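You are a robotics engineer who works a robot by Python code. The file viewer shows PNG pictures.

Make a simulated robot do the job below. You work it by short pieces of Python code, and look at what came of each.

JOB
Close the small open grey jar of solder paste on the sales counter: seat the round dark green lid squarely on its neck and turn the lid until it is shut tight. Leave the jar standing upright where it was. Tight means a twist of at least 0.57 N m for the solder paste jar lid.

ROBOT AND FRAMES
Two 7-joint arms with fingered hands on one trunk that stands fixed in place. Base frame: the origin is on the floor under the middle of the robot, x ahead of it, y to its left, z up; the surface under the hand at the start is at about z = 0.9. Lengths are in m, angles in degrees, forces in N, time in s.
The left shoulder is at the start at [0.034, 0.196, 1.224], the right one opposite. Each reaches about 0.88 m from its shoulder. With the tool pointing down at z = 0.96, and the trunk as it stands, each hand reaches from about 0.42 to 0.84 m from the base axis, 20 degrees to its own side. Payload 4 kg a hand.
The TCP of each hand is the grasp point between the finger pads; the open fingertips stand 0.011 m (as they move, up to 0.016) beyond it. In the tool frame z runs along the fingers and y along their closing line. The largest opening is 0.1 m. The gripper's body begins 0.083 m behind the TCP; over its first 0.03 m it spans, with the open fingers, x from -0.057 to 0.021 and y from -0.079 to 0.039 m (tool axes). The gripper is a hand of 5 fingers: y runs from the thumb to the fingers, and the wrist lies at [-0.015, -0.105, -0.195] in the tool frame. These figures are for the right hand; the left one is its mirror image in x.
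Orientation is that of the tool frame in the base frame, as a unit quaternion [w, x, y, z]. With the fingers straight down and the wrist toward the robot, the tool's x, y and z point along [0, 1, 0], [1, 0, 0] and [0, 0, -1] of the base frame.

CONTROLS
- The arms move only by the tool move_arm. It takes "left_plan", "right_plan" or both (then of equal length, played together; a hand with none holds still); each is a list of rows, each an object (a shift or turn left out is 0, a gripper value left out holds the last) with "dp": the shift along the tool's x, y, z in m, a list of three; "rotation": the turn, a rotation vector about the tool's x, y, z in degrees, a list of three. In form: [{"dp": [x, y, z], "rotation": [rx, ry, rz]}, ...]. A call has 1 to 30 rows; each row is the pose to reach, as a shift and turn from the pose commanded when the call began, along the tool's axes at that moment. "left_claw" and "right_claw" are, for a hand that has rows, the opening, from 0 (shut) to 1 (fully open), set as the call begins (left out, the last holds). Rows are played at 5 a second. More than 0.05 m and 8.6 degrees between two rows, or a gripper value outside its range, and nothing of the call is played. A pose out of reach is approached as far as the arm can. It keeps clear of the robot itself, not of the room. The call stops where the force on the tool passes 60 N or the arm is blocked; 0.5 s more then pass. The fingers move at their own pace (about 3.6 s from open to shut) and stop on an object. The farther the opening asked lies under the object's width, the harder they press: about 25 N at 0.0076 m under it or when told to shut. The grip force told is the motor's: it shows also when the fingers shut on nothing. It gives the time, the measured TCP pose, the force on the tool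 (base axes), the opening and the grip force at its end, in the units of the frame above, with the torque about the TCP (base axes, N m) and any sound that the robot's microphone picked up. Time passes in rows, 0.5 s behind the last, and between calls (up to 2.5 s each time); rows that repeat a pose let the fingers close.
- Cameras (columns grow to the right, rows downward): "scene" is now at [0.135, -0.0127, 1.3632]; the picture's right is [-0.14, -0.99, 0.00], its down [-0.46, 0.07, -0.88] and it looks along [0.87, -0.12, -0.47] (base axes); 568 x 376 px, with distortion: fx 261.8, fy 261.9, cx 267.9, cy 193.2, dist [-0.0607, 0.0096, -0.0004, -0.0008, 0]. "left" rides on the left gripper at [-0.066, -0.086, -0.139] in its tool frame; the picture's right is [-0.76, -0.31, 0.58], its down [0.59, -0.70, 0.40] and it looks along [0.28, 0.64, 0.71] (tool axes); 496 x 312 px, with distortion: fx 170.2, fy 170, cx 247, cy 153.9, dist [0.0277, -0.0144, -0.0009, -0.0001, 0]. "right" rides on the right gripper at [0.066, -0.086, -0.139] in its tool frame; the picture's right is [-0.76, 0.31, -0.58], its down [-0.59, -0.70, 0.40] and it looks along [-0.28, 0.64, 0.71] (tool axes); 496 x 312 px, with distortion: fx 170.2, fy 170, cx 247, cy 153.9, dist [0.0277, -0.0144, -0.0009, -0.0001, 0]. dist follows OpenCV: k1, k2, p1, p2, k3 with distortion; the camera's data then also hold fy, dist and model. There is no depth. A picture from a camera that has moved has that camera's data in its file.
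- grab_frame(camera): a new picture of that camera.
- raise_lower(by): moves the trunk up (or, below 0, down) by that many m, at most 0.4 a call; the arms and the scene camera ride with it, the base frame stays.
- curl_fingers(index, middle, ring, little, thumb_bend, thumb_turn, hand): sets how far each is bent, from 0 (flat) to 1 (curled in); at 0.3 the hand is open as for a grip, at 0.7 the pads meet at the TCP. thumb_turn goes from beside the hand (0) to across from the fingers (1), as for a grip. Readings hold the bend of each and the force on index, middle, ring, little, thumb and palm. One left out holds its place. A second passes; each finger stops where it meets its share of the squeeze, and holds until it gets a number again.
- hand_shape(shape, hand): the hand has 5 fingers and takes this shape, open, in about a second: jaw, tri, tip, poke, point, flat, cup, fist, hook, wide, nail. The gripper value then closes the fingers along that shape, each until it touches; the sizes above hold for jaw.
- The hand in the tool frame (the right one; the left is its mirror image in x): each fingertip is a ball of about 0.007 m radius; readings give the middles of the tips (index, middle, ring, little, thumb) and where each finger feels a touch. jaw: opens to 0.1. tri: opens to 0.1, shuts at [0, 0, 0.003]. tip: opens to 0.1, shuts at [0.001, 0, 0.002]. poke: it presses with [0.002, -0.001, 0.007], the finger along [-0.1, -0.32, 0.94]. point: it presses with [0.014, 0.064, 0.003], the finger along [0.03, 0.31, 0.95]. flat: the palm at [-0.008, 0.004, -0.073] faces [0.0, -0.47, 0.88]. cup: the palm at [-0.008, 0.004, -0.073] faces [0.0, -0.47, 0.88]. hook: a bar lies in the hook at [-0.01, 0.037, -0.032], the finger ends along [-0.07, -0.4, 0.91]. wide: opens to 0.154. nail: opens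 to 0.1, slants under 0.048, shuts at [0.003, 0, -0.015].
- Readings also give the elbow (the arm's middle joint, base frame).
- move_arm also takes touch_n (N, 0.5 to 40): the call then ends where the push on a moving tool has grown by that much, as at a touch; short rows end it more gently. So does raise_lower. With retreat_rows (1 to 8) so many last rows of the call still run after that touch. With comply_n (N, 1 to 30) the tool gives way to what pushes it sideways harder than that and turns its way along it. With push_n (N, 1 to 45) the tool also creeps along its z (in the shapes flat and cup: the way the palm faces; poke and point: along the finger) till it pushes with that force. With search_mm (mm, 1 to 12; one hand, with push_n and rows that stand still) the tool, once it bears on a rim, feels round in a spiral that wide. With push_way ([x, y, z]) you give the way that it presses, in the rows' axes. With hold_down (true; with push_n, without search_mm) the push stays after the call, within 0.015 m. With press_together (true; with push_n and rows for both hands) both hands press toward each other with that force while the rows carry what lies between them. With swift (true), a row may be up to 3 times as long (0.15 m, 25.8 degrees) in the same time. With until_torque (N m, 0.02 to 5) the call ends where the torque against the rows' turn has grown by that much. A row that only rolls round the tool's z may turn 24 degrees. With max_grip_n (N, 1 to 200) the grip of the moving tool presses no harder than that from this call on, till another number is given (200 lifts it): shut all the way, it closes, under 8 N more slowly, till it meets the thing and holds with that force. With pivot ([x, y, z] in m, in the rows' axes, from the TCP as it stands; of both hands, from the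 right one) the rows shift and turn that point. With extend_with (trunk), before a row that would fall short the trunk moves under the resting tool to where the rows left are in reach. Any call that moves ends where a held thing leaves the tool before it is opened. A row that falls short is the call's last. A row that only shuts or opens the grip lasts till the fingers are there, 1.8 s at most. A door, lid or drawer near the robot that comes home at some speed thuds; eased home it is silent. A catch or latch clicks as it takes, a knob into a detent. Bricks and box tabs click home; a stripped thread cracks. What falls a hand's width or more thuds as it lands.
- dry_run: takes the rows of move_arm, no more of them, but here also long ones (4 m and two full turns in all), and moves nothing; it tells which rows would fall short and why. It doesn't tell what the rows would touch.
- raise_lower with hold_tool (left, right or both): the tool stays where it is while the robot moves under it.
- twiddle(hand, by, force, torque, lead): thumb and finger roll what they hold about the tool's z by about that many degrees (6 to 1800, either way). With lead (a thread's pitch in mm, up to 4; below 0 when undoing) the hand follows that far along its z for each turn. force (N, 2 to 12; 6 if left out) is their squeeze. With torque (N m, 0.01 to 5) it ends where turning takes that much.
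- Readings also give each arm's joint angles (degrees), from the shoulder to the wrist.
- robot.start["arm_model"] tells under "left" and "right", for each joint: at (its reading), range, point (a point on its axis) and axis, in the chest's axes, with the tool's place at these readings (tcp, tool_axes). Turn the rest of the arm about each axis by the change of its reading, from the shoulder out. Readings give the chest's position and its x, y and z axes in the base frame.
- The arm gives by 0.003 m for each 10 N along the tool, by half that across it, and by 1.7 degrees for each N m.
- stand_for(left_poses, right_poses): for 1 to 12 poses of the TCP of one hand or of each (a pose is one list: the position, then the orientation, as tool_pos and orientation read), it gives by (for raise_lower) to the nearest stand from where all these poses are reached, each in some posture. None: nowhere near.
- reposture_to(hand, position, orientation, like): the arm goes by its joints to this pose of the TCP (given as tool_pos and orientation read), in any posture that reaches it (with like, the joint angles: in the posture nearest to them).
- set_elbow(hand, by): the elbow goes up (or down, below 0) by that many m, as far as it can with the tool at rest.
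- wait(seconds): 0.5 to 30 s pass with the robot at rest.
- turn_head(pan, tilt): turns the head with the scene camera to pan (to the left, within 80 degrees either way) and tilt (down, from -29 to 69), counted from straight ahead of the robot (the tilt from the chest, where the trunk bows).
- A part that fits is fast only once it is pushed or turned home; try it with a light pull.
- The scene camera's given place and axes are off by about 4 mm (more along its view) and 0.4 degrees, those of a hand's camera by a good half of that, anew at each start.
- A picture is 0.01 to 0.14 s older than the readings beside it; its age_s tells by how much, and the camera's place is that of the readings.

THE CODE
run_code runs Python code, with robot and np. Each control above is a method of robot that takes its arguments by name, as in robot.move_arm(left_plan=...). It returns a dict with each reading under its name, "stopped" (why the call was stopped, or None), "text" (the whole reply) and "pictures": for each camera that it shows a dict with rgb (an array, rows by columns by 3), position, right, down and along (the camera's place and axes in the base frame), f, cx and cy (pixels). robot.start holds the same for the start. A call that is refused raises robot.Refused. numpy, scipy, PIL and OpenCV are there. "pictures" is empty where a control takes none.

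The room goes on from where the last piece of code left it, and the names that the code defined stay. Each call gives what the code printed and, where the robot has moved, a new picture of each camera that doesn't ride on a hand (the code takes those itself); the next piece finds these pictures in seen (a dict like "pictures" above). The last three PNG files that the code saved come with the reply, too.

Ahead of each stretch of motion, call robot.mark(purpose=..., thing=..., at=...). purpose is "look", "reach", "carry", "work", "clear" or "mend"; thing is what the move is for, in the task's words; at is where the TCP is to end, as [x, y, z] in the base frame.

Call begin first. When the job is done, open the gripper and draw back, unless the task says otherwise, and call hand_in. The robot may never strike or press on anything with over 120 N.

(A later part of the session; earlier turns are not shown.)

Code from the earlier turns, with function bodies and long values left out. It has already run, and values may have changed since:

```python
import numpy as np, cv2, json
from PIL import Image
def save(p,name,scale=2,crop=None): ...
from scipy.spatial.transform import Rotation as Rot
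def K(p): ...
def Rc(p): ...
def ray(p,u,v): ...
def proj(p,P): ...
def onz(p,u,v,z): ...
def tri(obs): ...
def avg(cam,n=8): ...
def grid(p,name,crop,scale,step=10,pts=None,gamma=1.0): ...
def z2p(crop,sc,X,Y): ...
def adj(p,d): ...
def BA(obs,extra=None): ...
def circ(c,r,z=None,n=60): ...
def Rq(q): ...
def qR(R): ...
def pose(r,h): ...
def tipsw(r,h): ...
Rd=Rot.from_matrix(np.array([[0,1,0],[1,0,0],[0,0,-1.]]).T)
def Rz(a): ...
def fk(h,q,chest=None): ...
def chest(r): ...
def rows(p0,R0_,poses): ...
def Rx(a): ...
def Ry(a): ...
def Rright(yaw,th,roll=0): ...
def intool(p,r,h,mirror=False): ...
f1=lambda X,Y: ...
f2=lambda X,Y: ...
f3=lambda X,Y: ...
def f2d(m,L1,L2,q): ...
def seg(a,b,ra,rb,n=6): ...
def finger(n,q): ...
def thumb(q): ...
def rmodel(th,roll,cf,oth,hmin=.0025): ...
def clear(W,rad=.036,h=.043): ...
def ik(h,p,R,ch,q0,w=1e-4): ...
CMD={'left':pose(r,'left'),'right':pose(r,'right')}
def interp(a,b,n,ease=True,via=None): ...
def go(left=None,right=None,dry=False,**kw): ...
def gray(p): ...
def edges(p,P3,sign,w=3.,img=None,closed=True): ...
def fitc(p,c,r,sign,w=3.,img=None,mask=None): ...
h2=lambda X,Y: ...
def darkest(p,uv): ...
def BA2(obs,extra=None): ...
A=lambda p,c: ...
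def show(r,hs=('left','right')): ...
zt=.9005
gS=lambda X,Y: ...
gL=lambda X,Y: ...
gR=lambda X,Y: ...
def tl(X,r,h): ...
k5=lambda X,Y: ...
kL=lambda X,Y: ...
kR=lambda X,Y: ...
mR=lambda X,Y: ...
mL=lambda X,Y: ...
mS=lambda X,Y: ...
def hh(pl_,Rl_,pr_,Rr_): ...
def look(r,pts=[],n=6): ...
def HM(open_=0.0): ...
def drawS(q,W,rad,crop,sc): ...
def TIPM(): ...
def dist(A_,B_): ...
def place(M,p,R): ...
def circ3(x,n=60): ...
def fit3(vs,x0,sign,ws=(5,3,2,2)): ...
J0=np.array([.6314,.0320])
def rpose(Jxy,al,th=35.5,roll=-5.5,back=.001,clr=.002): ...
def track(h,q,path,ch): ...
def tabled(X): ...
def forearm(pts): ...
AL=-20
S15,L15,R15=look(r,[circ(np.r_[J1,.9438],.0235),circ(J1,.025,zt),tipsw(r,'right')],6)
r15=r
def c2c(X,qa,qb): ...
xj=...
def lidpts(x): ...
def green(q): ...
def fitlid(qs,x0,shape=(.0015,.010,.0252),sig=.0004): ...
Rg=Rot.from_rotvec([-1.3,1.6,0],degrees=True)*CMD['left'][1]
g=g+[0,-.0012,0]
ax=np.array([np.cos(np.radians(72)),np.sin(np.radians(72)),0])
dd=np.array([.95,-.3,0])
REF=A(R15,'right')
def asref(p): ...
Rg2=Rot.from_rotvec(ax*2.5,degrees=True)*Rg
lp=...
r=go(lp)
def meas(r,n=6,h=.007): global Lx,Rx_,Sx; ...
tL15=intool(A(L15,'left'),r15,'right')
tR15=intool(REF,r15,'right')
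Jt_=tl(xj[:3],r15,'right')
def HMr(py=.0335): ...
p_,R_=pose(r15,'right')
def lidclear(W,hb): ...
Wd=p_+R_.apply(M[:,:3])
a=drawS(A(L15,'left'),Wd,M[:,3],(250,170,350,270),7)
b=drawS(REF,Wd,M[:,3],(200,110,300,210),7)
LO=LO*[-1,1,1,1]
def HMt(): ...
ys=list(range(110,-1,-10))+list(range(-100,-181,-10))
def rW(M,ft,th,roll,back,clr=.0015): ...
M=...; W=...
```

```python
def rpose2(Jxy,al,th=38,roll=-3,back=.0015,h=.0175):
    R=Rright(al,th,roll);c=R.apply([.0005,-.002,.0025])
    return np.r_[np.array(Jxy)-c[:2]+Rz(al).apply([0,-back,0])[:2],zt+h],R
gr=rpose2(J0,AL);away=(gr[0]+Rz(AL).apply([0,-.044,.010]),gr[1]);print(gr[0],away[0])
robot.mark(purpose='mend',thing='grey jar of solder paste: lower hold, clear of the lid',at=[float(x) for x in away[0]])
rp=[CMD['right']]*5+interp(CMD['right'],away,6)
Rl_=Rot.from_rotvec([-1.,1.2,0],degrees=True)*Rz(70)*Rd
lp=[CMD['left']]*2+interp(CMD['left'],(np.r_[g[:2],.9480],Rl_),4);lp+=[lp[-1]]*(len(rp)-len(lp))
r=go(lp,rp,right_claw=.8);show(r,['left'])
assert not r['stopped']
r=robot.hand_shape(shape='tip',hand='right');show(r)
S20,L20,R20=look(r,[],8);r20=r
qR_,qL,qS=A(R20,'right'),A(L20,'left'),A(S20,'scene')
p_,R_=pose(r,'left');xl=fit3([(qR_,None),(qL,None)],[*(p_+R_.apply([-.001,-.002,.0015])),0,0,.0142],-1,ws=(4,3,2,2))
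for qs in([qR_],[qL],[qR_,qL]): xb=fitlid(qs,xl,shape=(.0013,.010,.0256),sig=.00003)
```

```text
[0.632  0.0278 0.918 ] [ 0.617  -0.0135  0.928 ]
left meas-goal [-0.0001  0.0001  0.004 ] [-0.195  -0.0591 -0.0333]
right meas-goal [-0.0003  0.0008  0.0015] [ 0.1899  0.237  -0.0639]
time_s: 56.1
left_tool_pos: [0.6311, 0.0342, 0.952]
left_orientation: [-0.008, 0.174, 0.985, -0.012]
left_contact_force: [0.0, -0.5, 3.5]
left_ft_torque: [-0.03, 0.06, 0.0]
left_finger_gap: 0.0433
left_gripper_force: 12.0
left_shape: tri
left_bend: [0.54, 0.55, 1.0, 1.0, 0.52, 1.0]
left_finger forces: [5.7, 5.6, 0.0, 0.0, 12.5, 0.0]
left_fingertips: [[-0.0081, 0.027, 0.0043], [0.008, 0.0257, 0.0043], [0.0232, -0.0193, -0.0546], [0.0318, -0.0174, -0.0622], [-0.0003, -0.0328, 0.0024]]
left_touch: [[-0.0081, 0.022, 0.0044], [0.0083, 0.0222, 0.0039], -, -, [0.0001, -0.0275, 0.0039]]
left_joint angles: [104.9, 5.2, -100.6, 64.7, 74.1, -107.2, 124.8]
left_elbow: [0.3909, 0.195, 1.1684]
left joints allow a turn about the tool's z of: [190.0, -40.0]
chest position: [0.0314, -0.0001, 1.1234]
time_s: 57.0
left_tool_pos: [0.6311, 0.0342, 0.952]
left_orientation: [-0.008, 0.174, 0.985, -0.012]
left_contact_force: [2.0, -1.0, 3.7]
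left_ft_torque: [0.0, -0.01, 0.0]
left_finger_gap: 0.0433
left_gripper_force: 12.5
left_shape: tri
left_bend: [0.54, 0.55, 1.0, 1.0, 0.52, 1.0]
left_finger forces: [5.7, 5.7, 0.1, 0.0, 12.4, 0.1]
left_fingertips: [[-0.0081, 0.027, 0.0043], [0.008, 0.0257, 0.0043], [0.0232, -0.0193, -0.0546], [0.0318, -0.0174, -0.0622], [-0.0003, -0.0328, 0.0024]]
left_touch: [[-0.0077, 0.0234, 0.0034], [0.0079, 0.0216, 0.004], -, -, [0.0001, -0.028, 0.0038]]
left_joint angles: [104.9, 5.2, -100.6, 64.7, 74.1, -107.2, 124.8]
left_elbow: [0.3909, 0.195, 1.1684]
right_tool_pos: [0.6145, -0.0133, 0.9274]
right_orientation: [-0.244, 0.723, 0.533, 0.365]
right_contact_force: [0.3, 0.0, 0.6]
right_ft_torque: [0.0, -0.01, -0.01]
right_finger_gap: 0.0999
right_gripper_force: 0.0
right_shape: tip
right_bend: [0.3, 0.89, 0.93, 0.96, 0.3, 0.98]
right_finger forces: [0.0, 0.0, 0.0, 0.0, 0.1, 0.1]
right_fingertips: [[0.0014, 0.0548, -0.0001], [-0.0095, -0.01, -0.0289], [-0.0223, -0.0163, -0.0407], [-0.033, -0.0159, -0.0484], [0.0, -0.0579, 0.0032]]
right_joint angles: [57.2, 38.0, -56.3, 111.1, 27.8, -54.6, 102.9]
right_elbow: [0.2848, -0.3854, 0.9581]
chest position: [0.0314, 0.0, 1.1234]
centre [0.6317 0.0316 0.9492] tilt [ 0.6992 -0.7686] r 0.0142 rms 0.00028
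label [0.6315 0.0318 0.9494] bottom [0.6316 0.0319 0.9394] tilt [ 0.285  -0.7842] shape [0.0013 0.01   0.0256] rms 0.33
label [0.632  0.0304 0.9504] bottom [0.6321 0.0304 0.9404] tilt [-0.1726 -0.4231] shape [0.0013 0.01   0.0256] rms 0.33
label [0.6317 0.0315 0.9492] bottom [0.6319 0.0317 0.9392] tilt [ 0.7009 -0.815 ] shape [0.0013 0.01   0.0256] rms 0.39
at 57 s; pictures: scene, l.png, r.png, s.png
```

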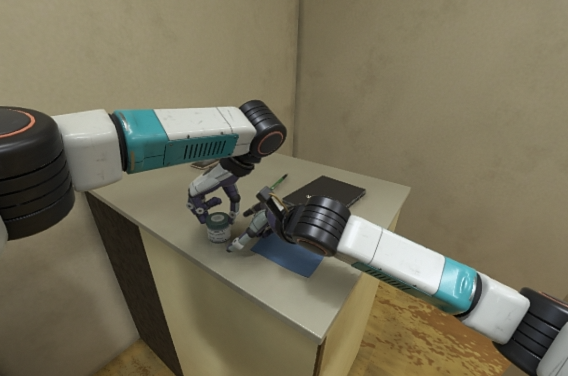

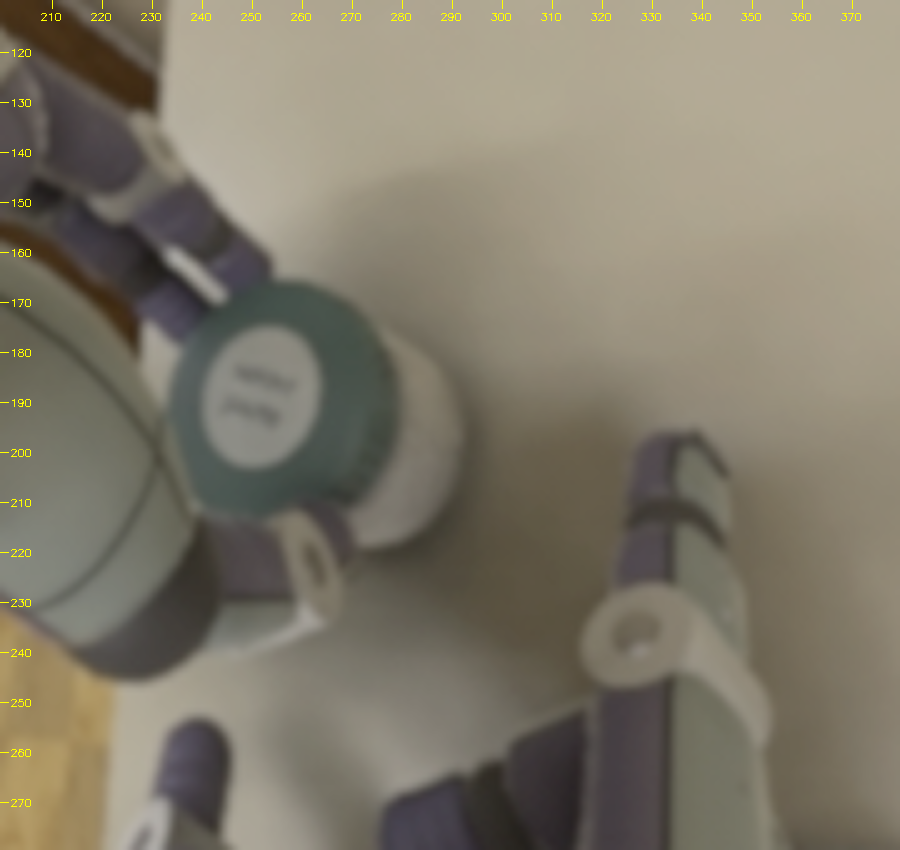

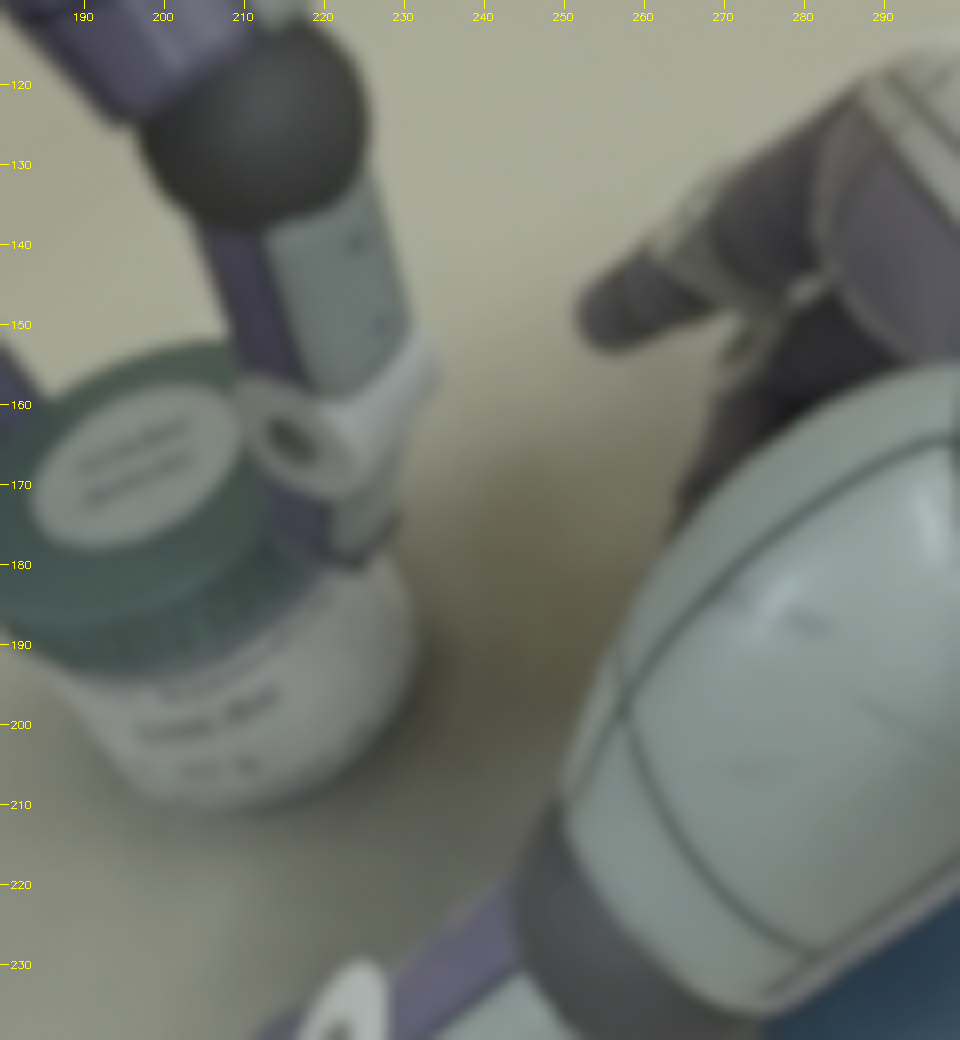

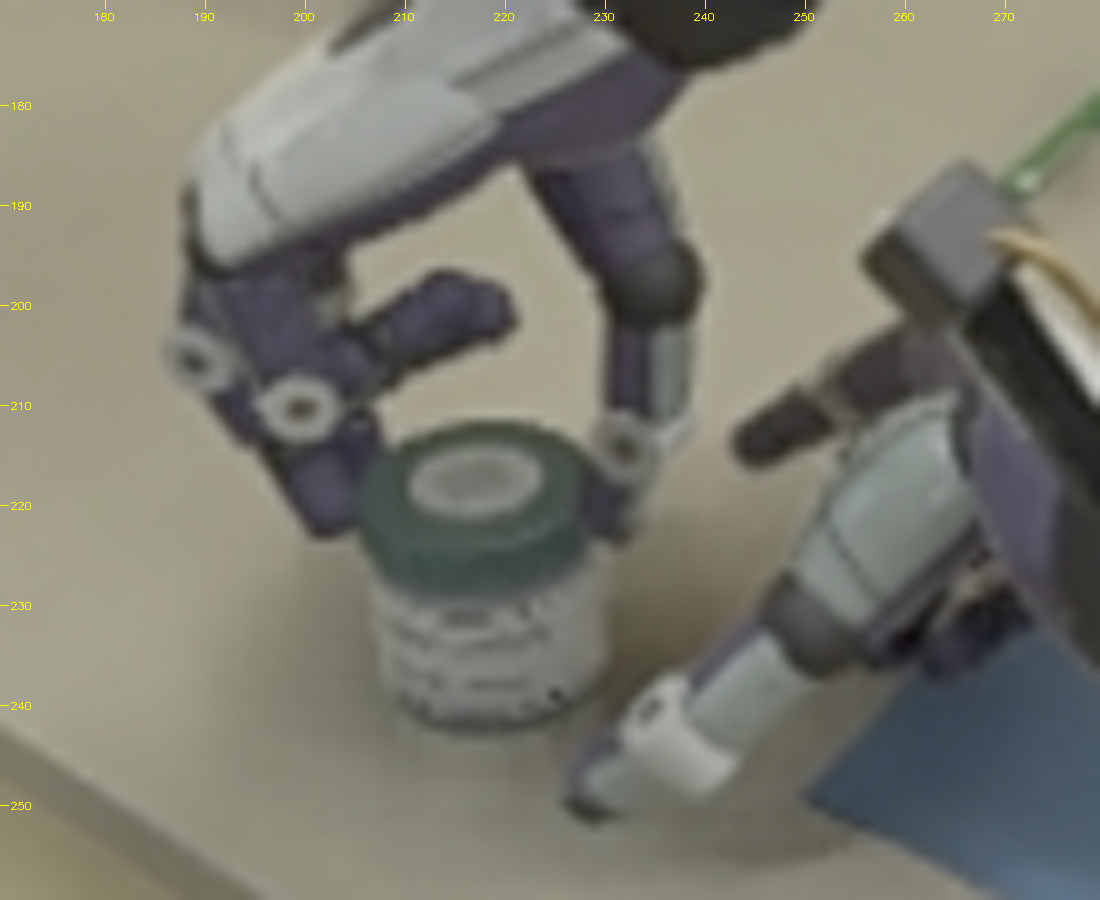

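```python
Jn=np.array([.6317,.0316])
W,off,lo=rW(HMt(),[11],36.5,-4.5,.002);print(off,lo,W[[41,11],2])
gr=rpose2(Jn,AL,36.5,-4.5,.002,off[2]+.0003)
robot.mark(purpose='reach',thing='grey jar of solder paste',at=[float(x) for x in gr[0]])
pre=(gr[0]+Rz(AL).apply([0,-.003,.002]),gr[1])
rp=interp(CMD['right'],pre,6)+interp(pre,gr,3,ease=False)
r=go(right=rp,right_claw=.62,touch_n=2.5);show(r);print(tipsw(r,'right')-[*Jn,zt])
S21,L21,R21=look(r,[tipsw(r,'right'),circ(Jn,.025,zt+.015),circ(Jn,.0142,.9494)],4);r21=r
```

```text
[ 0.003  -0.0048  0.017 ] 59 [0.0126 0.0181]
right meas-goal [-0.0023  0.0001  0.0001] [-0.1779  0.3858 -0.3525]
time_s: 59.6
left_tool_pos: [0.6311, 0.0343, 0.952]
left_orientation: [-0.008, 0.174, 0.985, -0.012]
left_contact_force: [0.0, -0.6, 4.1]
left_ft_torque: [-0.04, 0.02, 0.03]
left_finger_gap: 0.0433
left_gripper_force: 12.1
left_shape: tri
left_bend: [0.54, 0.55, 1.0, 1.0, 0.52, 1.0]
left_finger forces: [5.7, 5.7, 0.1, 0.0, 12.5, 0.1]
left_fingertips: [[-0.0081, 0.027, 0.0043], [0.008, 0.0257, 0.0043], [0.0232, -0.0193, -0.0546], [0.0318, -0.0174, -0.0622], [-0.0003, -0.0328, 0.0024]]
left_touch: [[-0.0083, 0.0228, 0.0037], [0.0075, 0.0219, 0.004], -, -, [0.0009, -0.0279, 0.003]]
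left_joint angles: [104.8, 5.2, -100.6, 64.7, 74.1, -107.1, 124.8]
left_elbow: [0.3909, 0.195, 1.1684]
right_tool_pos: [0.6299, 0.027, 0.9179]
right_orientation: [-0.243, 0.714, 0.538, 0.376]
right_contact_force: [0.0, -0.1, 0.1]
right_ft_torque: [0.01, -0.01, 0.02]
right_finger_gap: 0.0589
right_gripper_force: 0.2
right_shape: tip
right_bend: [0.45, 0.91, 0.93, 0.96, 0.44, 1.0]
right_finger forces: [0.0, 0.0, 0.0, 0.0, 0.0, 0.0]
right_fingertips: [[0.0, 0.0379, 0.0034], [-0.0089, -0.0122, -0.0327], [-0.0223, -0.0163, -0.0407], [-0.033, -0.0159, -0.0484], [0.0001, -0.0385, 0.003]]
right_joint angles: [57.3, 31.5, -58.2, 105.7, 22.5, -52.8, 104.0]
right_elbow: [0.2965, -0.3528, 0.946]
right joints allow a turn about the tool's z of: [30.0, -190.0]
chest position: [0.032, -0.0006, 1.1243]
[[ 0.0352 -0.0135  0.0175]
 [-0.0236 -0.0307  0.0292]
 [-0.0316 -0.0433  0.023 ]
 [-0.0348 -0.0555  0.0191]
 [-0.0376  0.0094  0.0135]]
at 60 s; pictures: scene, l.png, r.png, s.png
```

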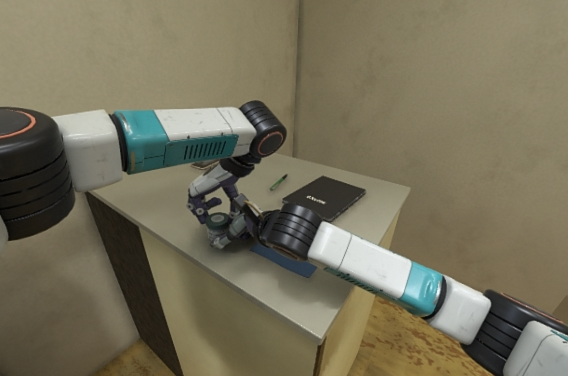

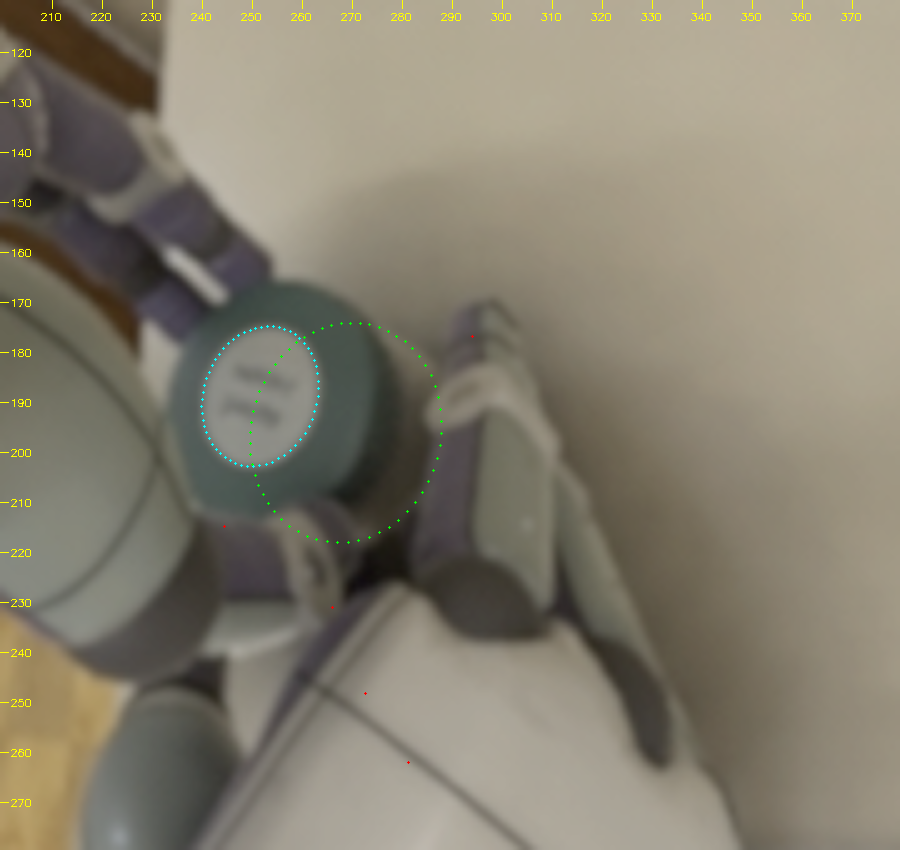

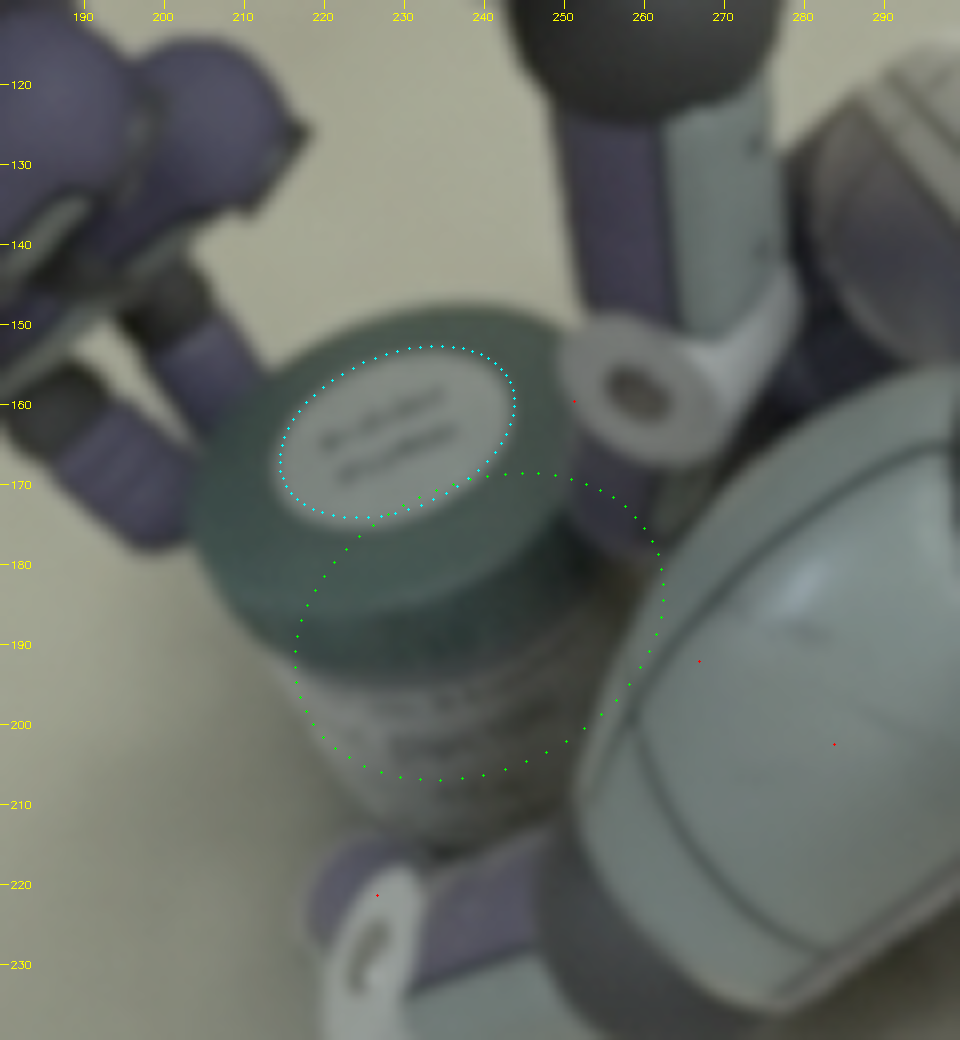

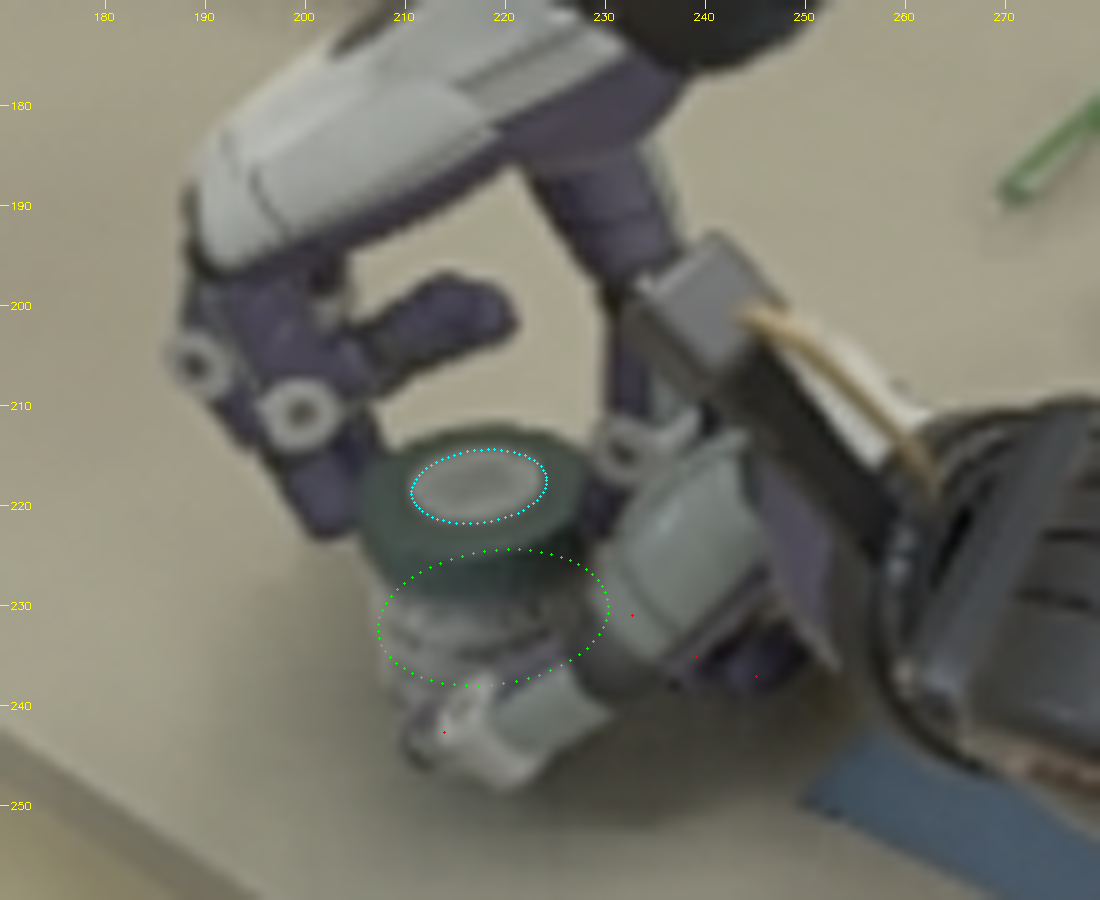

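```python
g2=(CMD['right'][0]+Rz(AL).apply([.0028,.0008,0]),CMD['right'][1])
rp=interp(CMD['right'],g2,5);rp+=[g2]*4
r=go(right=rp,right_claw=0.,max_grip_n=25);show(r);print(tipsw(r,'right')-[*Jn,zt])
S22,L22,R22=look(r,[tipsw(r,'right'),circ(Jn,.0142,.9494)],6);r22=r
REF=A(R22,'right')
def lidrel(p,z=.949):
    q=asref(p);cc,_,_=fitc(q,np.r_[Jn,z],.0142,-1,4)
    return fitlid([q],np.r_[cc,0,0],shape=(.0013,.010,.0256),sig=.00003)
x22=lidrel(R22)
```

```text
right meas-goal [-0.0025  0.0019 -0.0007] [-0.2129  0.1711 -0.2804]
time_s: 63.0
left_tool_pos: [0.6317, 0.0346, 0.9507]
left_orientation: [-0.009, 0.174, 0.985, -0.012]
left_contact_force: [4.3, 0.1, 2.9]
left_mean force: [4.17, -0.01, 3.56]
left_ft_torque: [-0.02, 0.04, 0.01]
left_finger_gap: 0.0437
left_gripper_force: 12.0
left_shape: tri
left_bend: [0.53, 0.55, 1.0, 1.0, 0.53, 1.0]
left_finger forces: [6.4, 5.7, 0.1, 0.0, 11.6, 0.0]
left_fingertips: [[-0.0087, 0.0286, 0.0038], [0.008, 0.0257, 0.0043], [0.0232, -0.0193, -0.0546], [0.0318, -0.0174, -0.0622], [-0.0008, -0.0325, 0.0037]]
left_touch: [[-0.0077, 0.0235, 0.0047], [0.0071, 0.0219, 0.0046], -, -, [-0.0013, -0.0277, 0.0037]]
left_joint angles: [104.8, 5.1, -100.7, 64.5, 74.0, -107.0, 124.7]
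left_elbow: [0.3915, 0.1974, 1.1709]
right_tool_pos: [0.6326, 0.0286, 0.9171]
right_orientation: [-0.242, 0.713, 0.539, 0.377]
right_contact_force: [-5.0, 0.3, -1.3]
right_mean force: [-4.53, -0.31, -1.62]
right_ft_torque: [-0.04, -0.09, -0.01]
right_finger_gap: 0.0352
right_gripper_force: 25.2
right_shape: tip
right_bend: [0.53, 1.0, 1.0, 1.0, 0.55, 1.0]
right_finger forces: [21.1, 0.1, 0.1, 0.0, 24.8, 0.1]
right_fingertips: [[-0.0006, 0.0263, 0.0036], [-0.0079, -0.0148, -0.0489], [-0.0224, -0.0194, -0.055], [-0.0317, -0.0172, -0.0638], [0.0023, -0.0264, 0.0027]]
right_touch: [[0.0006, 0.0224, 0.0043], -, -, -, [0.0012, -0.0232, 0.0025]]
right_joint angles: [57.3, 31.3, -58.3, 105.2, 22.6, -52.4, 103.6]
right_elbow: [0.299, -0.3528, 0.9451]
right joints allow a turn about the tool's z of: [20.0, -190.0]
chest position: [0.0321, -0.0006, 1.1243]
[[ 0.0268 -0.0086  0.0156]
 [-0.0278 -0.0399  0.0386]
 [-0.0358 -0.0516  0.0304]
 [-0.0374 -0.0644  0.0284]
 [-0.0232  0.0083  0.0152]]
label [0.6327 0.0321 0.9495] bottom [0.6329 0.0323 0.9395] tilt [ 0.7591 -1.0041] shape [0.0013 0.01   0.0256] rms 0.27
at 63 s; pictures: scene, l.png, r.png, s.png
```

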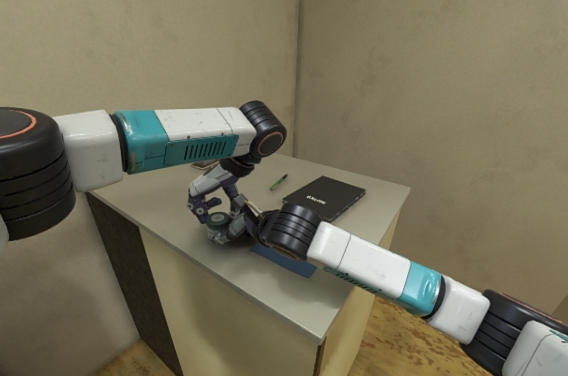

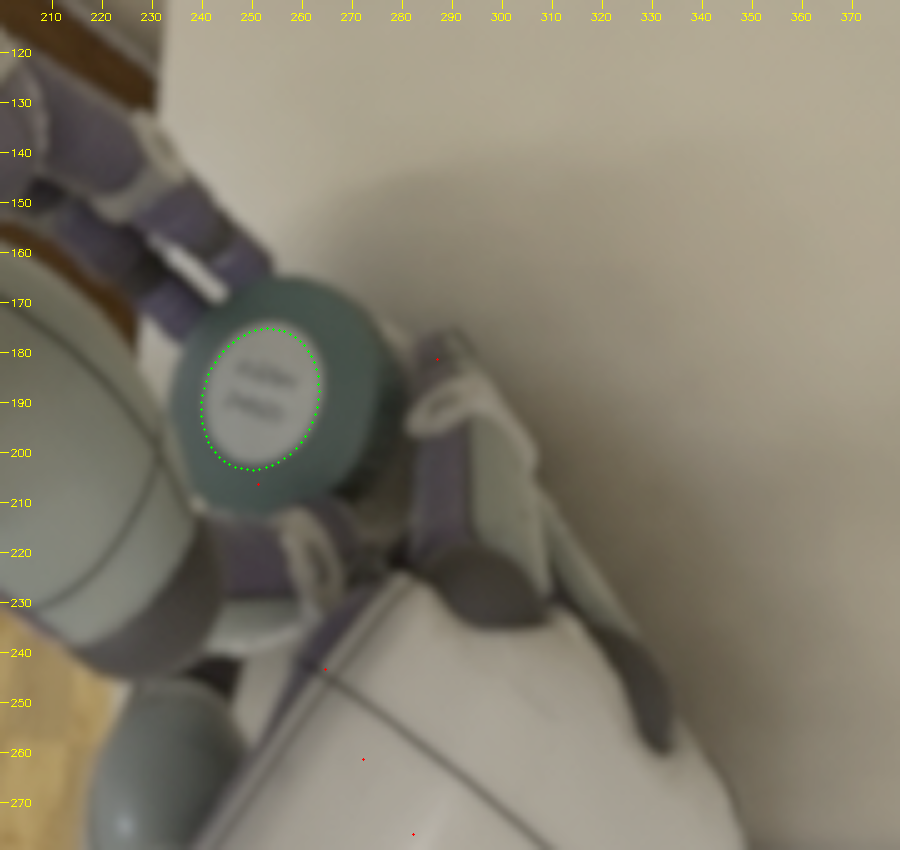

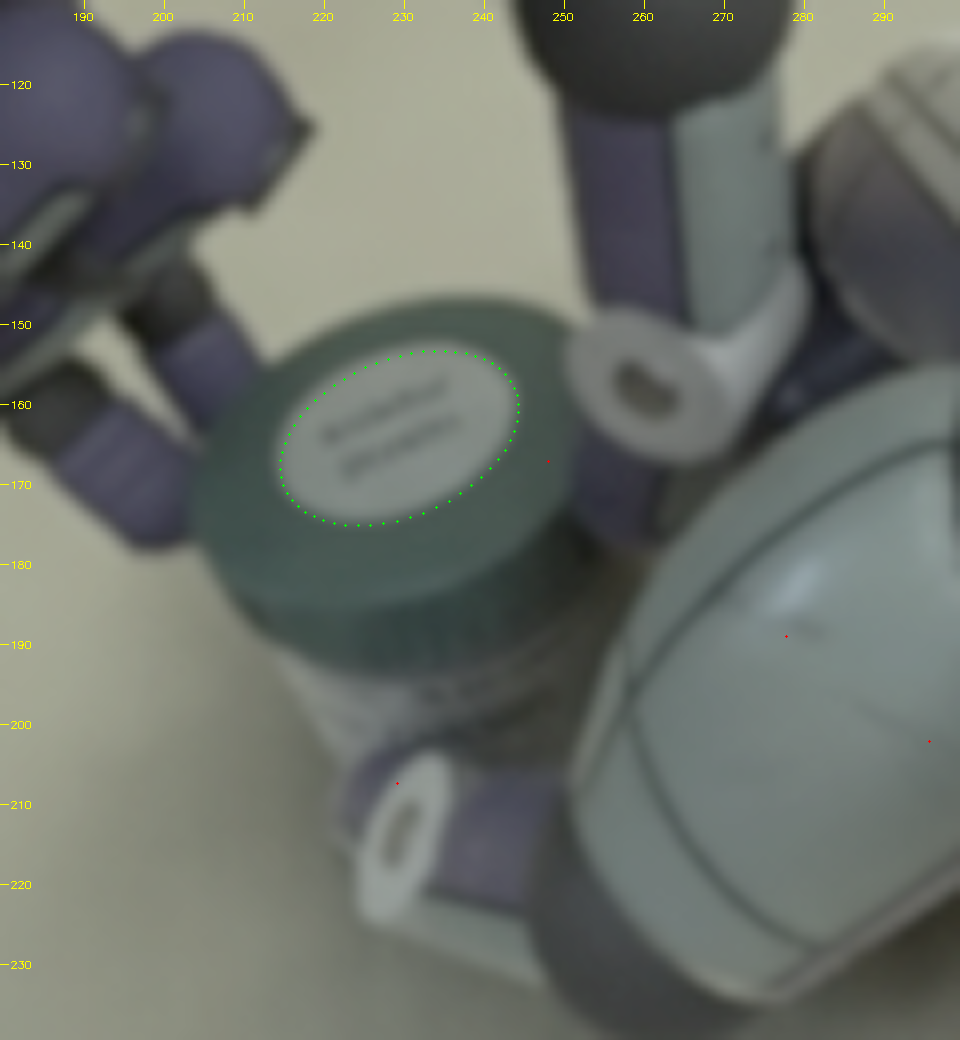

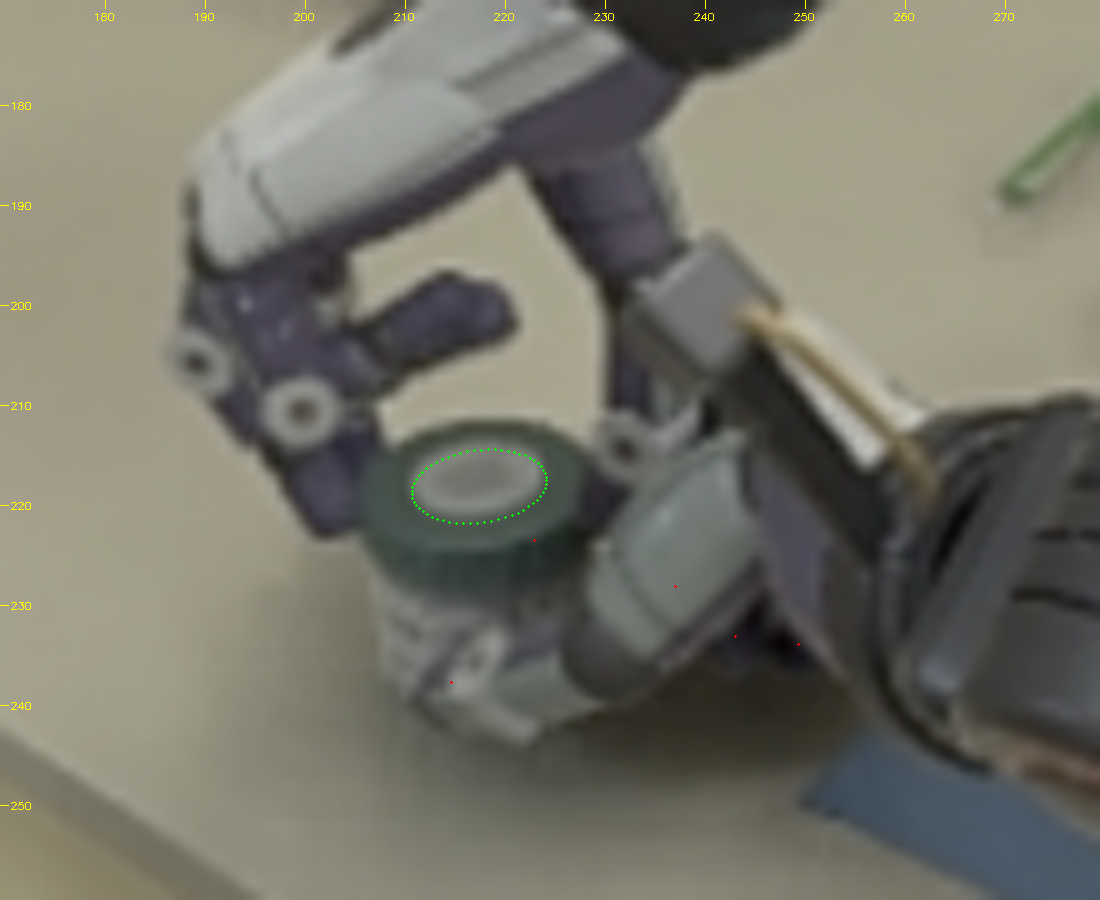

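```python
robot.mark(purpose='work',thing='round dark green lid: turn it clockwise',at=[.633,.032,.951])
Cc=(CMD['left'][0]+CMD['left'][1].apply([-.0005,-.002,.002]))[:2];print(Cc)
def turn(p0,R0_,ang,n,dz=0,c=None):
    c=np.r_[Cc if c is None else c,0];out=[]
    for i in range(1,n+1):
        Q=Rz(ang*i/n);out.append((c+Q.apply(p0-c)+[0,0,dz*i/n],Q*R0_))
    return out
def yaw(R): v=R.apply([0,1,0]);return np.degrees(np.arctan2(v[1],v[0]))
lp=turn(*CMD['left'],-82,10,dz=-.001)
g3=(CMD['right'][0]+[-.0025,0,0],CMD['right'][1]);rp=interp(CMD['right'],g3,2);rp+=[g3]*8
try: r=go(lp,rp,until_torque=.25)
except robot.Refused as e:
    print(e);raise
show(r);print('yaw',yaw(pose(r,'left')[1]))
S23,L23,R23=look(r,[],6);r23=r;x23=lidrel(R23)
```

```text
[0.6309 0.032 ]
left meas-goal [0.0026 0.0002 0.0032] [-0.0505 -0.2052  0.2308]
right meas-goal [-0.002   0.0009  0.0008] [ 0.0708  0.3125 -0.4462]
time_s: 65.5
left_tool_pos: [0.6356, 0.0323, 0.9502]
left_orientation: [-0.012, 0.776, 0.631, -0.001]
left_contact_force: [3.9, 0.2, 4.9]
left_ft_torque: [0.01, 0.0, 0.05]
left_finger_gap: 0.044
left_gripper_force: 11.6
left_shape: tri
left_bend: [0.53, 0.54, 1.0, 1.0, 0.53, 1.0]
left_finger forces: [6.6, 8.2, 0.1, 0.0, 11.3, 0.0]
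left_fingertips: [[-0.0087, 0.0286, 0.0038], [0.0088, 0.027, 0.0044], [0.0232, -0.0193, -0.0546], [0.0318, -0.0174, -0.0622], [0.0008, -0.0326, 0.0031]]
left_touch: [[-0.0076, 0.0236, 0.0043], [0.0065, 0.0231, 0.0033], -, -, [-0.0001, -0.0268, 0.0052]]
left_joint angles: [105.7, 28.2, -99.2, 91.9, 67.6, -64.5, 58.9]
left_elbow: [0.3632, 0.3323, 1.1713]
right_tool_pos: [0.6306, 0.0276, 0.9186]
right_orientation: [-0.244, 0.714, 0.537, 0.378]
right_contact_force: [-2.6, 0.9, 0.6]
right_ft_torque: [0.01, 0.01, -0.05]
right_finger_gap: 0.0349
right_gripper_force: 25.3
right_shape: tip
right_bend: [0.53, 1.0, 1.0, 1.0, 0.55, 1.0]
right_finger forces: [22.4, 0.0, 0.0, 0.0, 25.3, 0.0]
right_fingertips: [[-0.0006, 0.0263, 0.0036], [-0.0079, -0.0148, -0.0489], [-0.0224, -0.0194, -0.055], [-0.0317, -0.0172, -0.0638], [-0.0003, -0.0268, 0.0031]]
right_touch: [[0.0, 0.0225, 0.004], -, -, -, [0.0007, -0.0226, 0.003]]
right_joint angles: [57.3, 31.4, -58.0, 105.8, 22.5, -53.0, 103.9]
right_elbow: [0.3011, -0.3523, 0.9419]
left joints allow a turn about the tool's z of: [110.0, -120.0]
right joints allow a turn about the tool's z of: [40.0, -270.0]
chest position: [0.0318, -0.0008, 1.1236]
yaw -11.760083216976206
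label [0.6331 0.032  0.9479] bottom [0.6334 0.032  0.9379] tilt [-0.2999 -1.6319] shape [0.0013 0.01   0.0256] rms 0.15
at 65 s; pictures: scene, l.png, r.png, s.png
```

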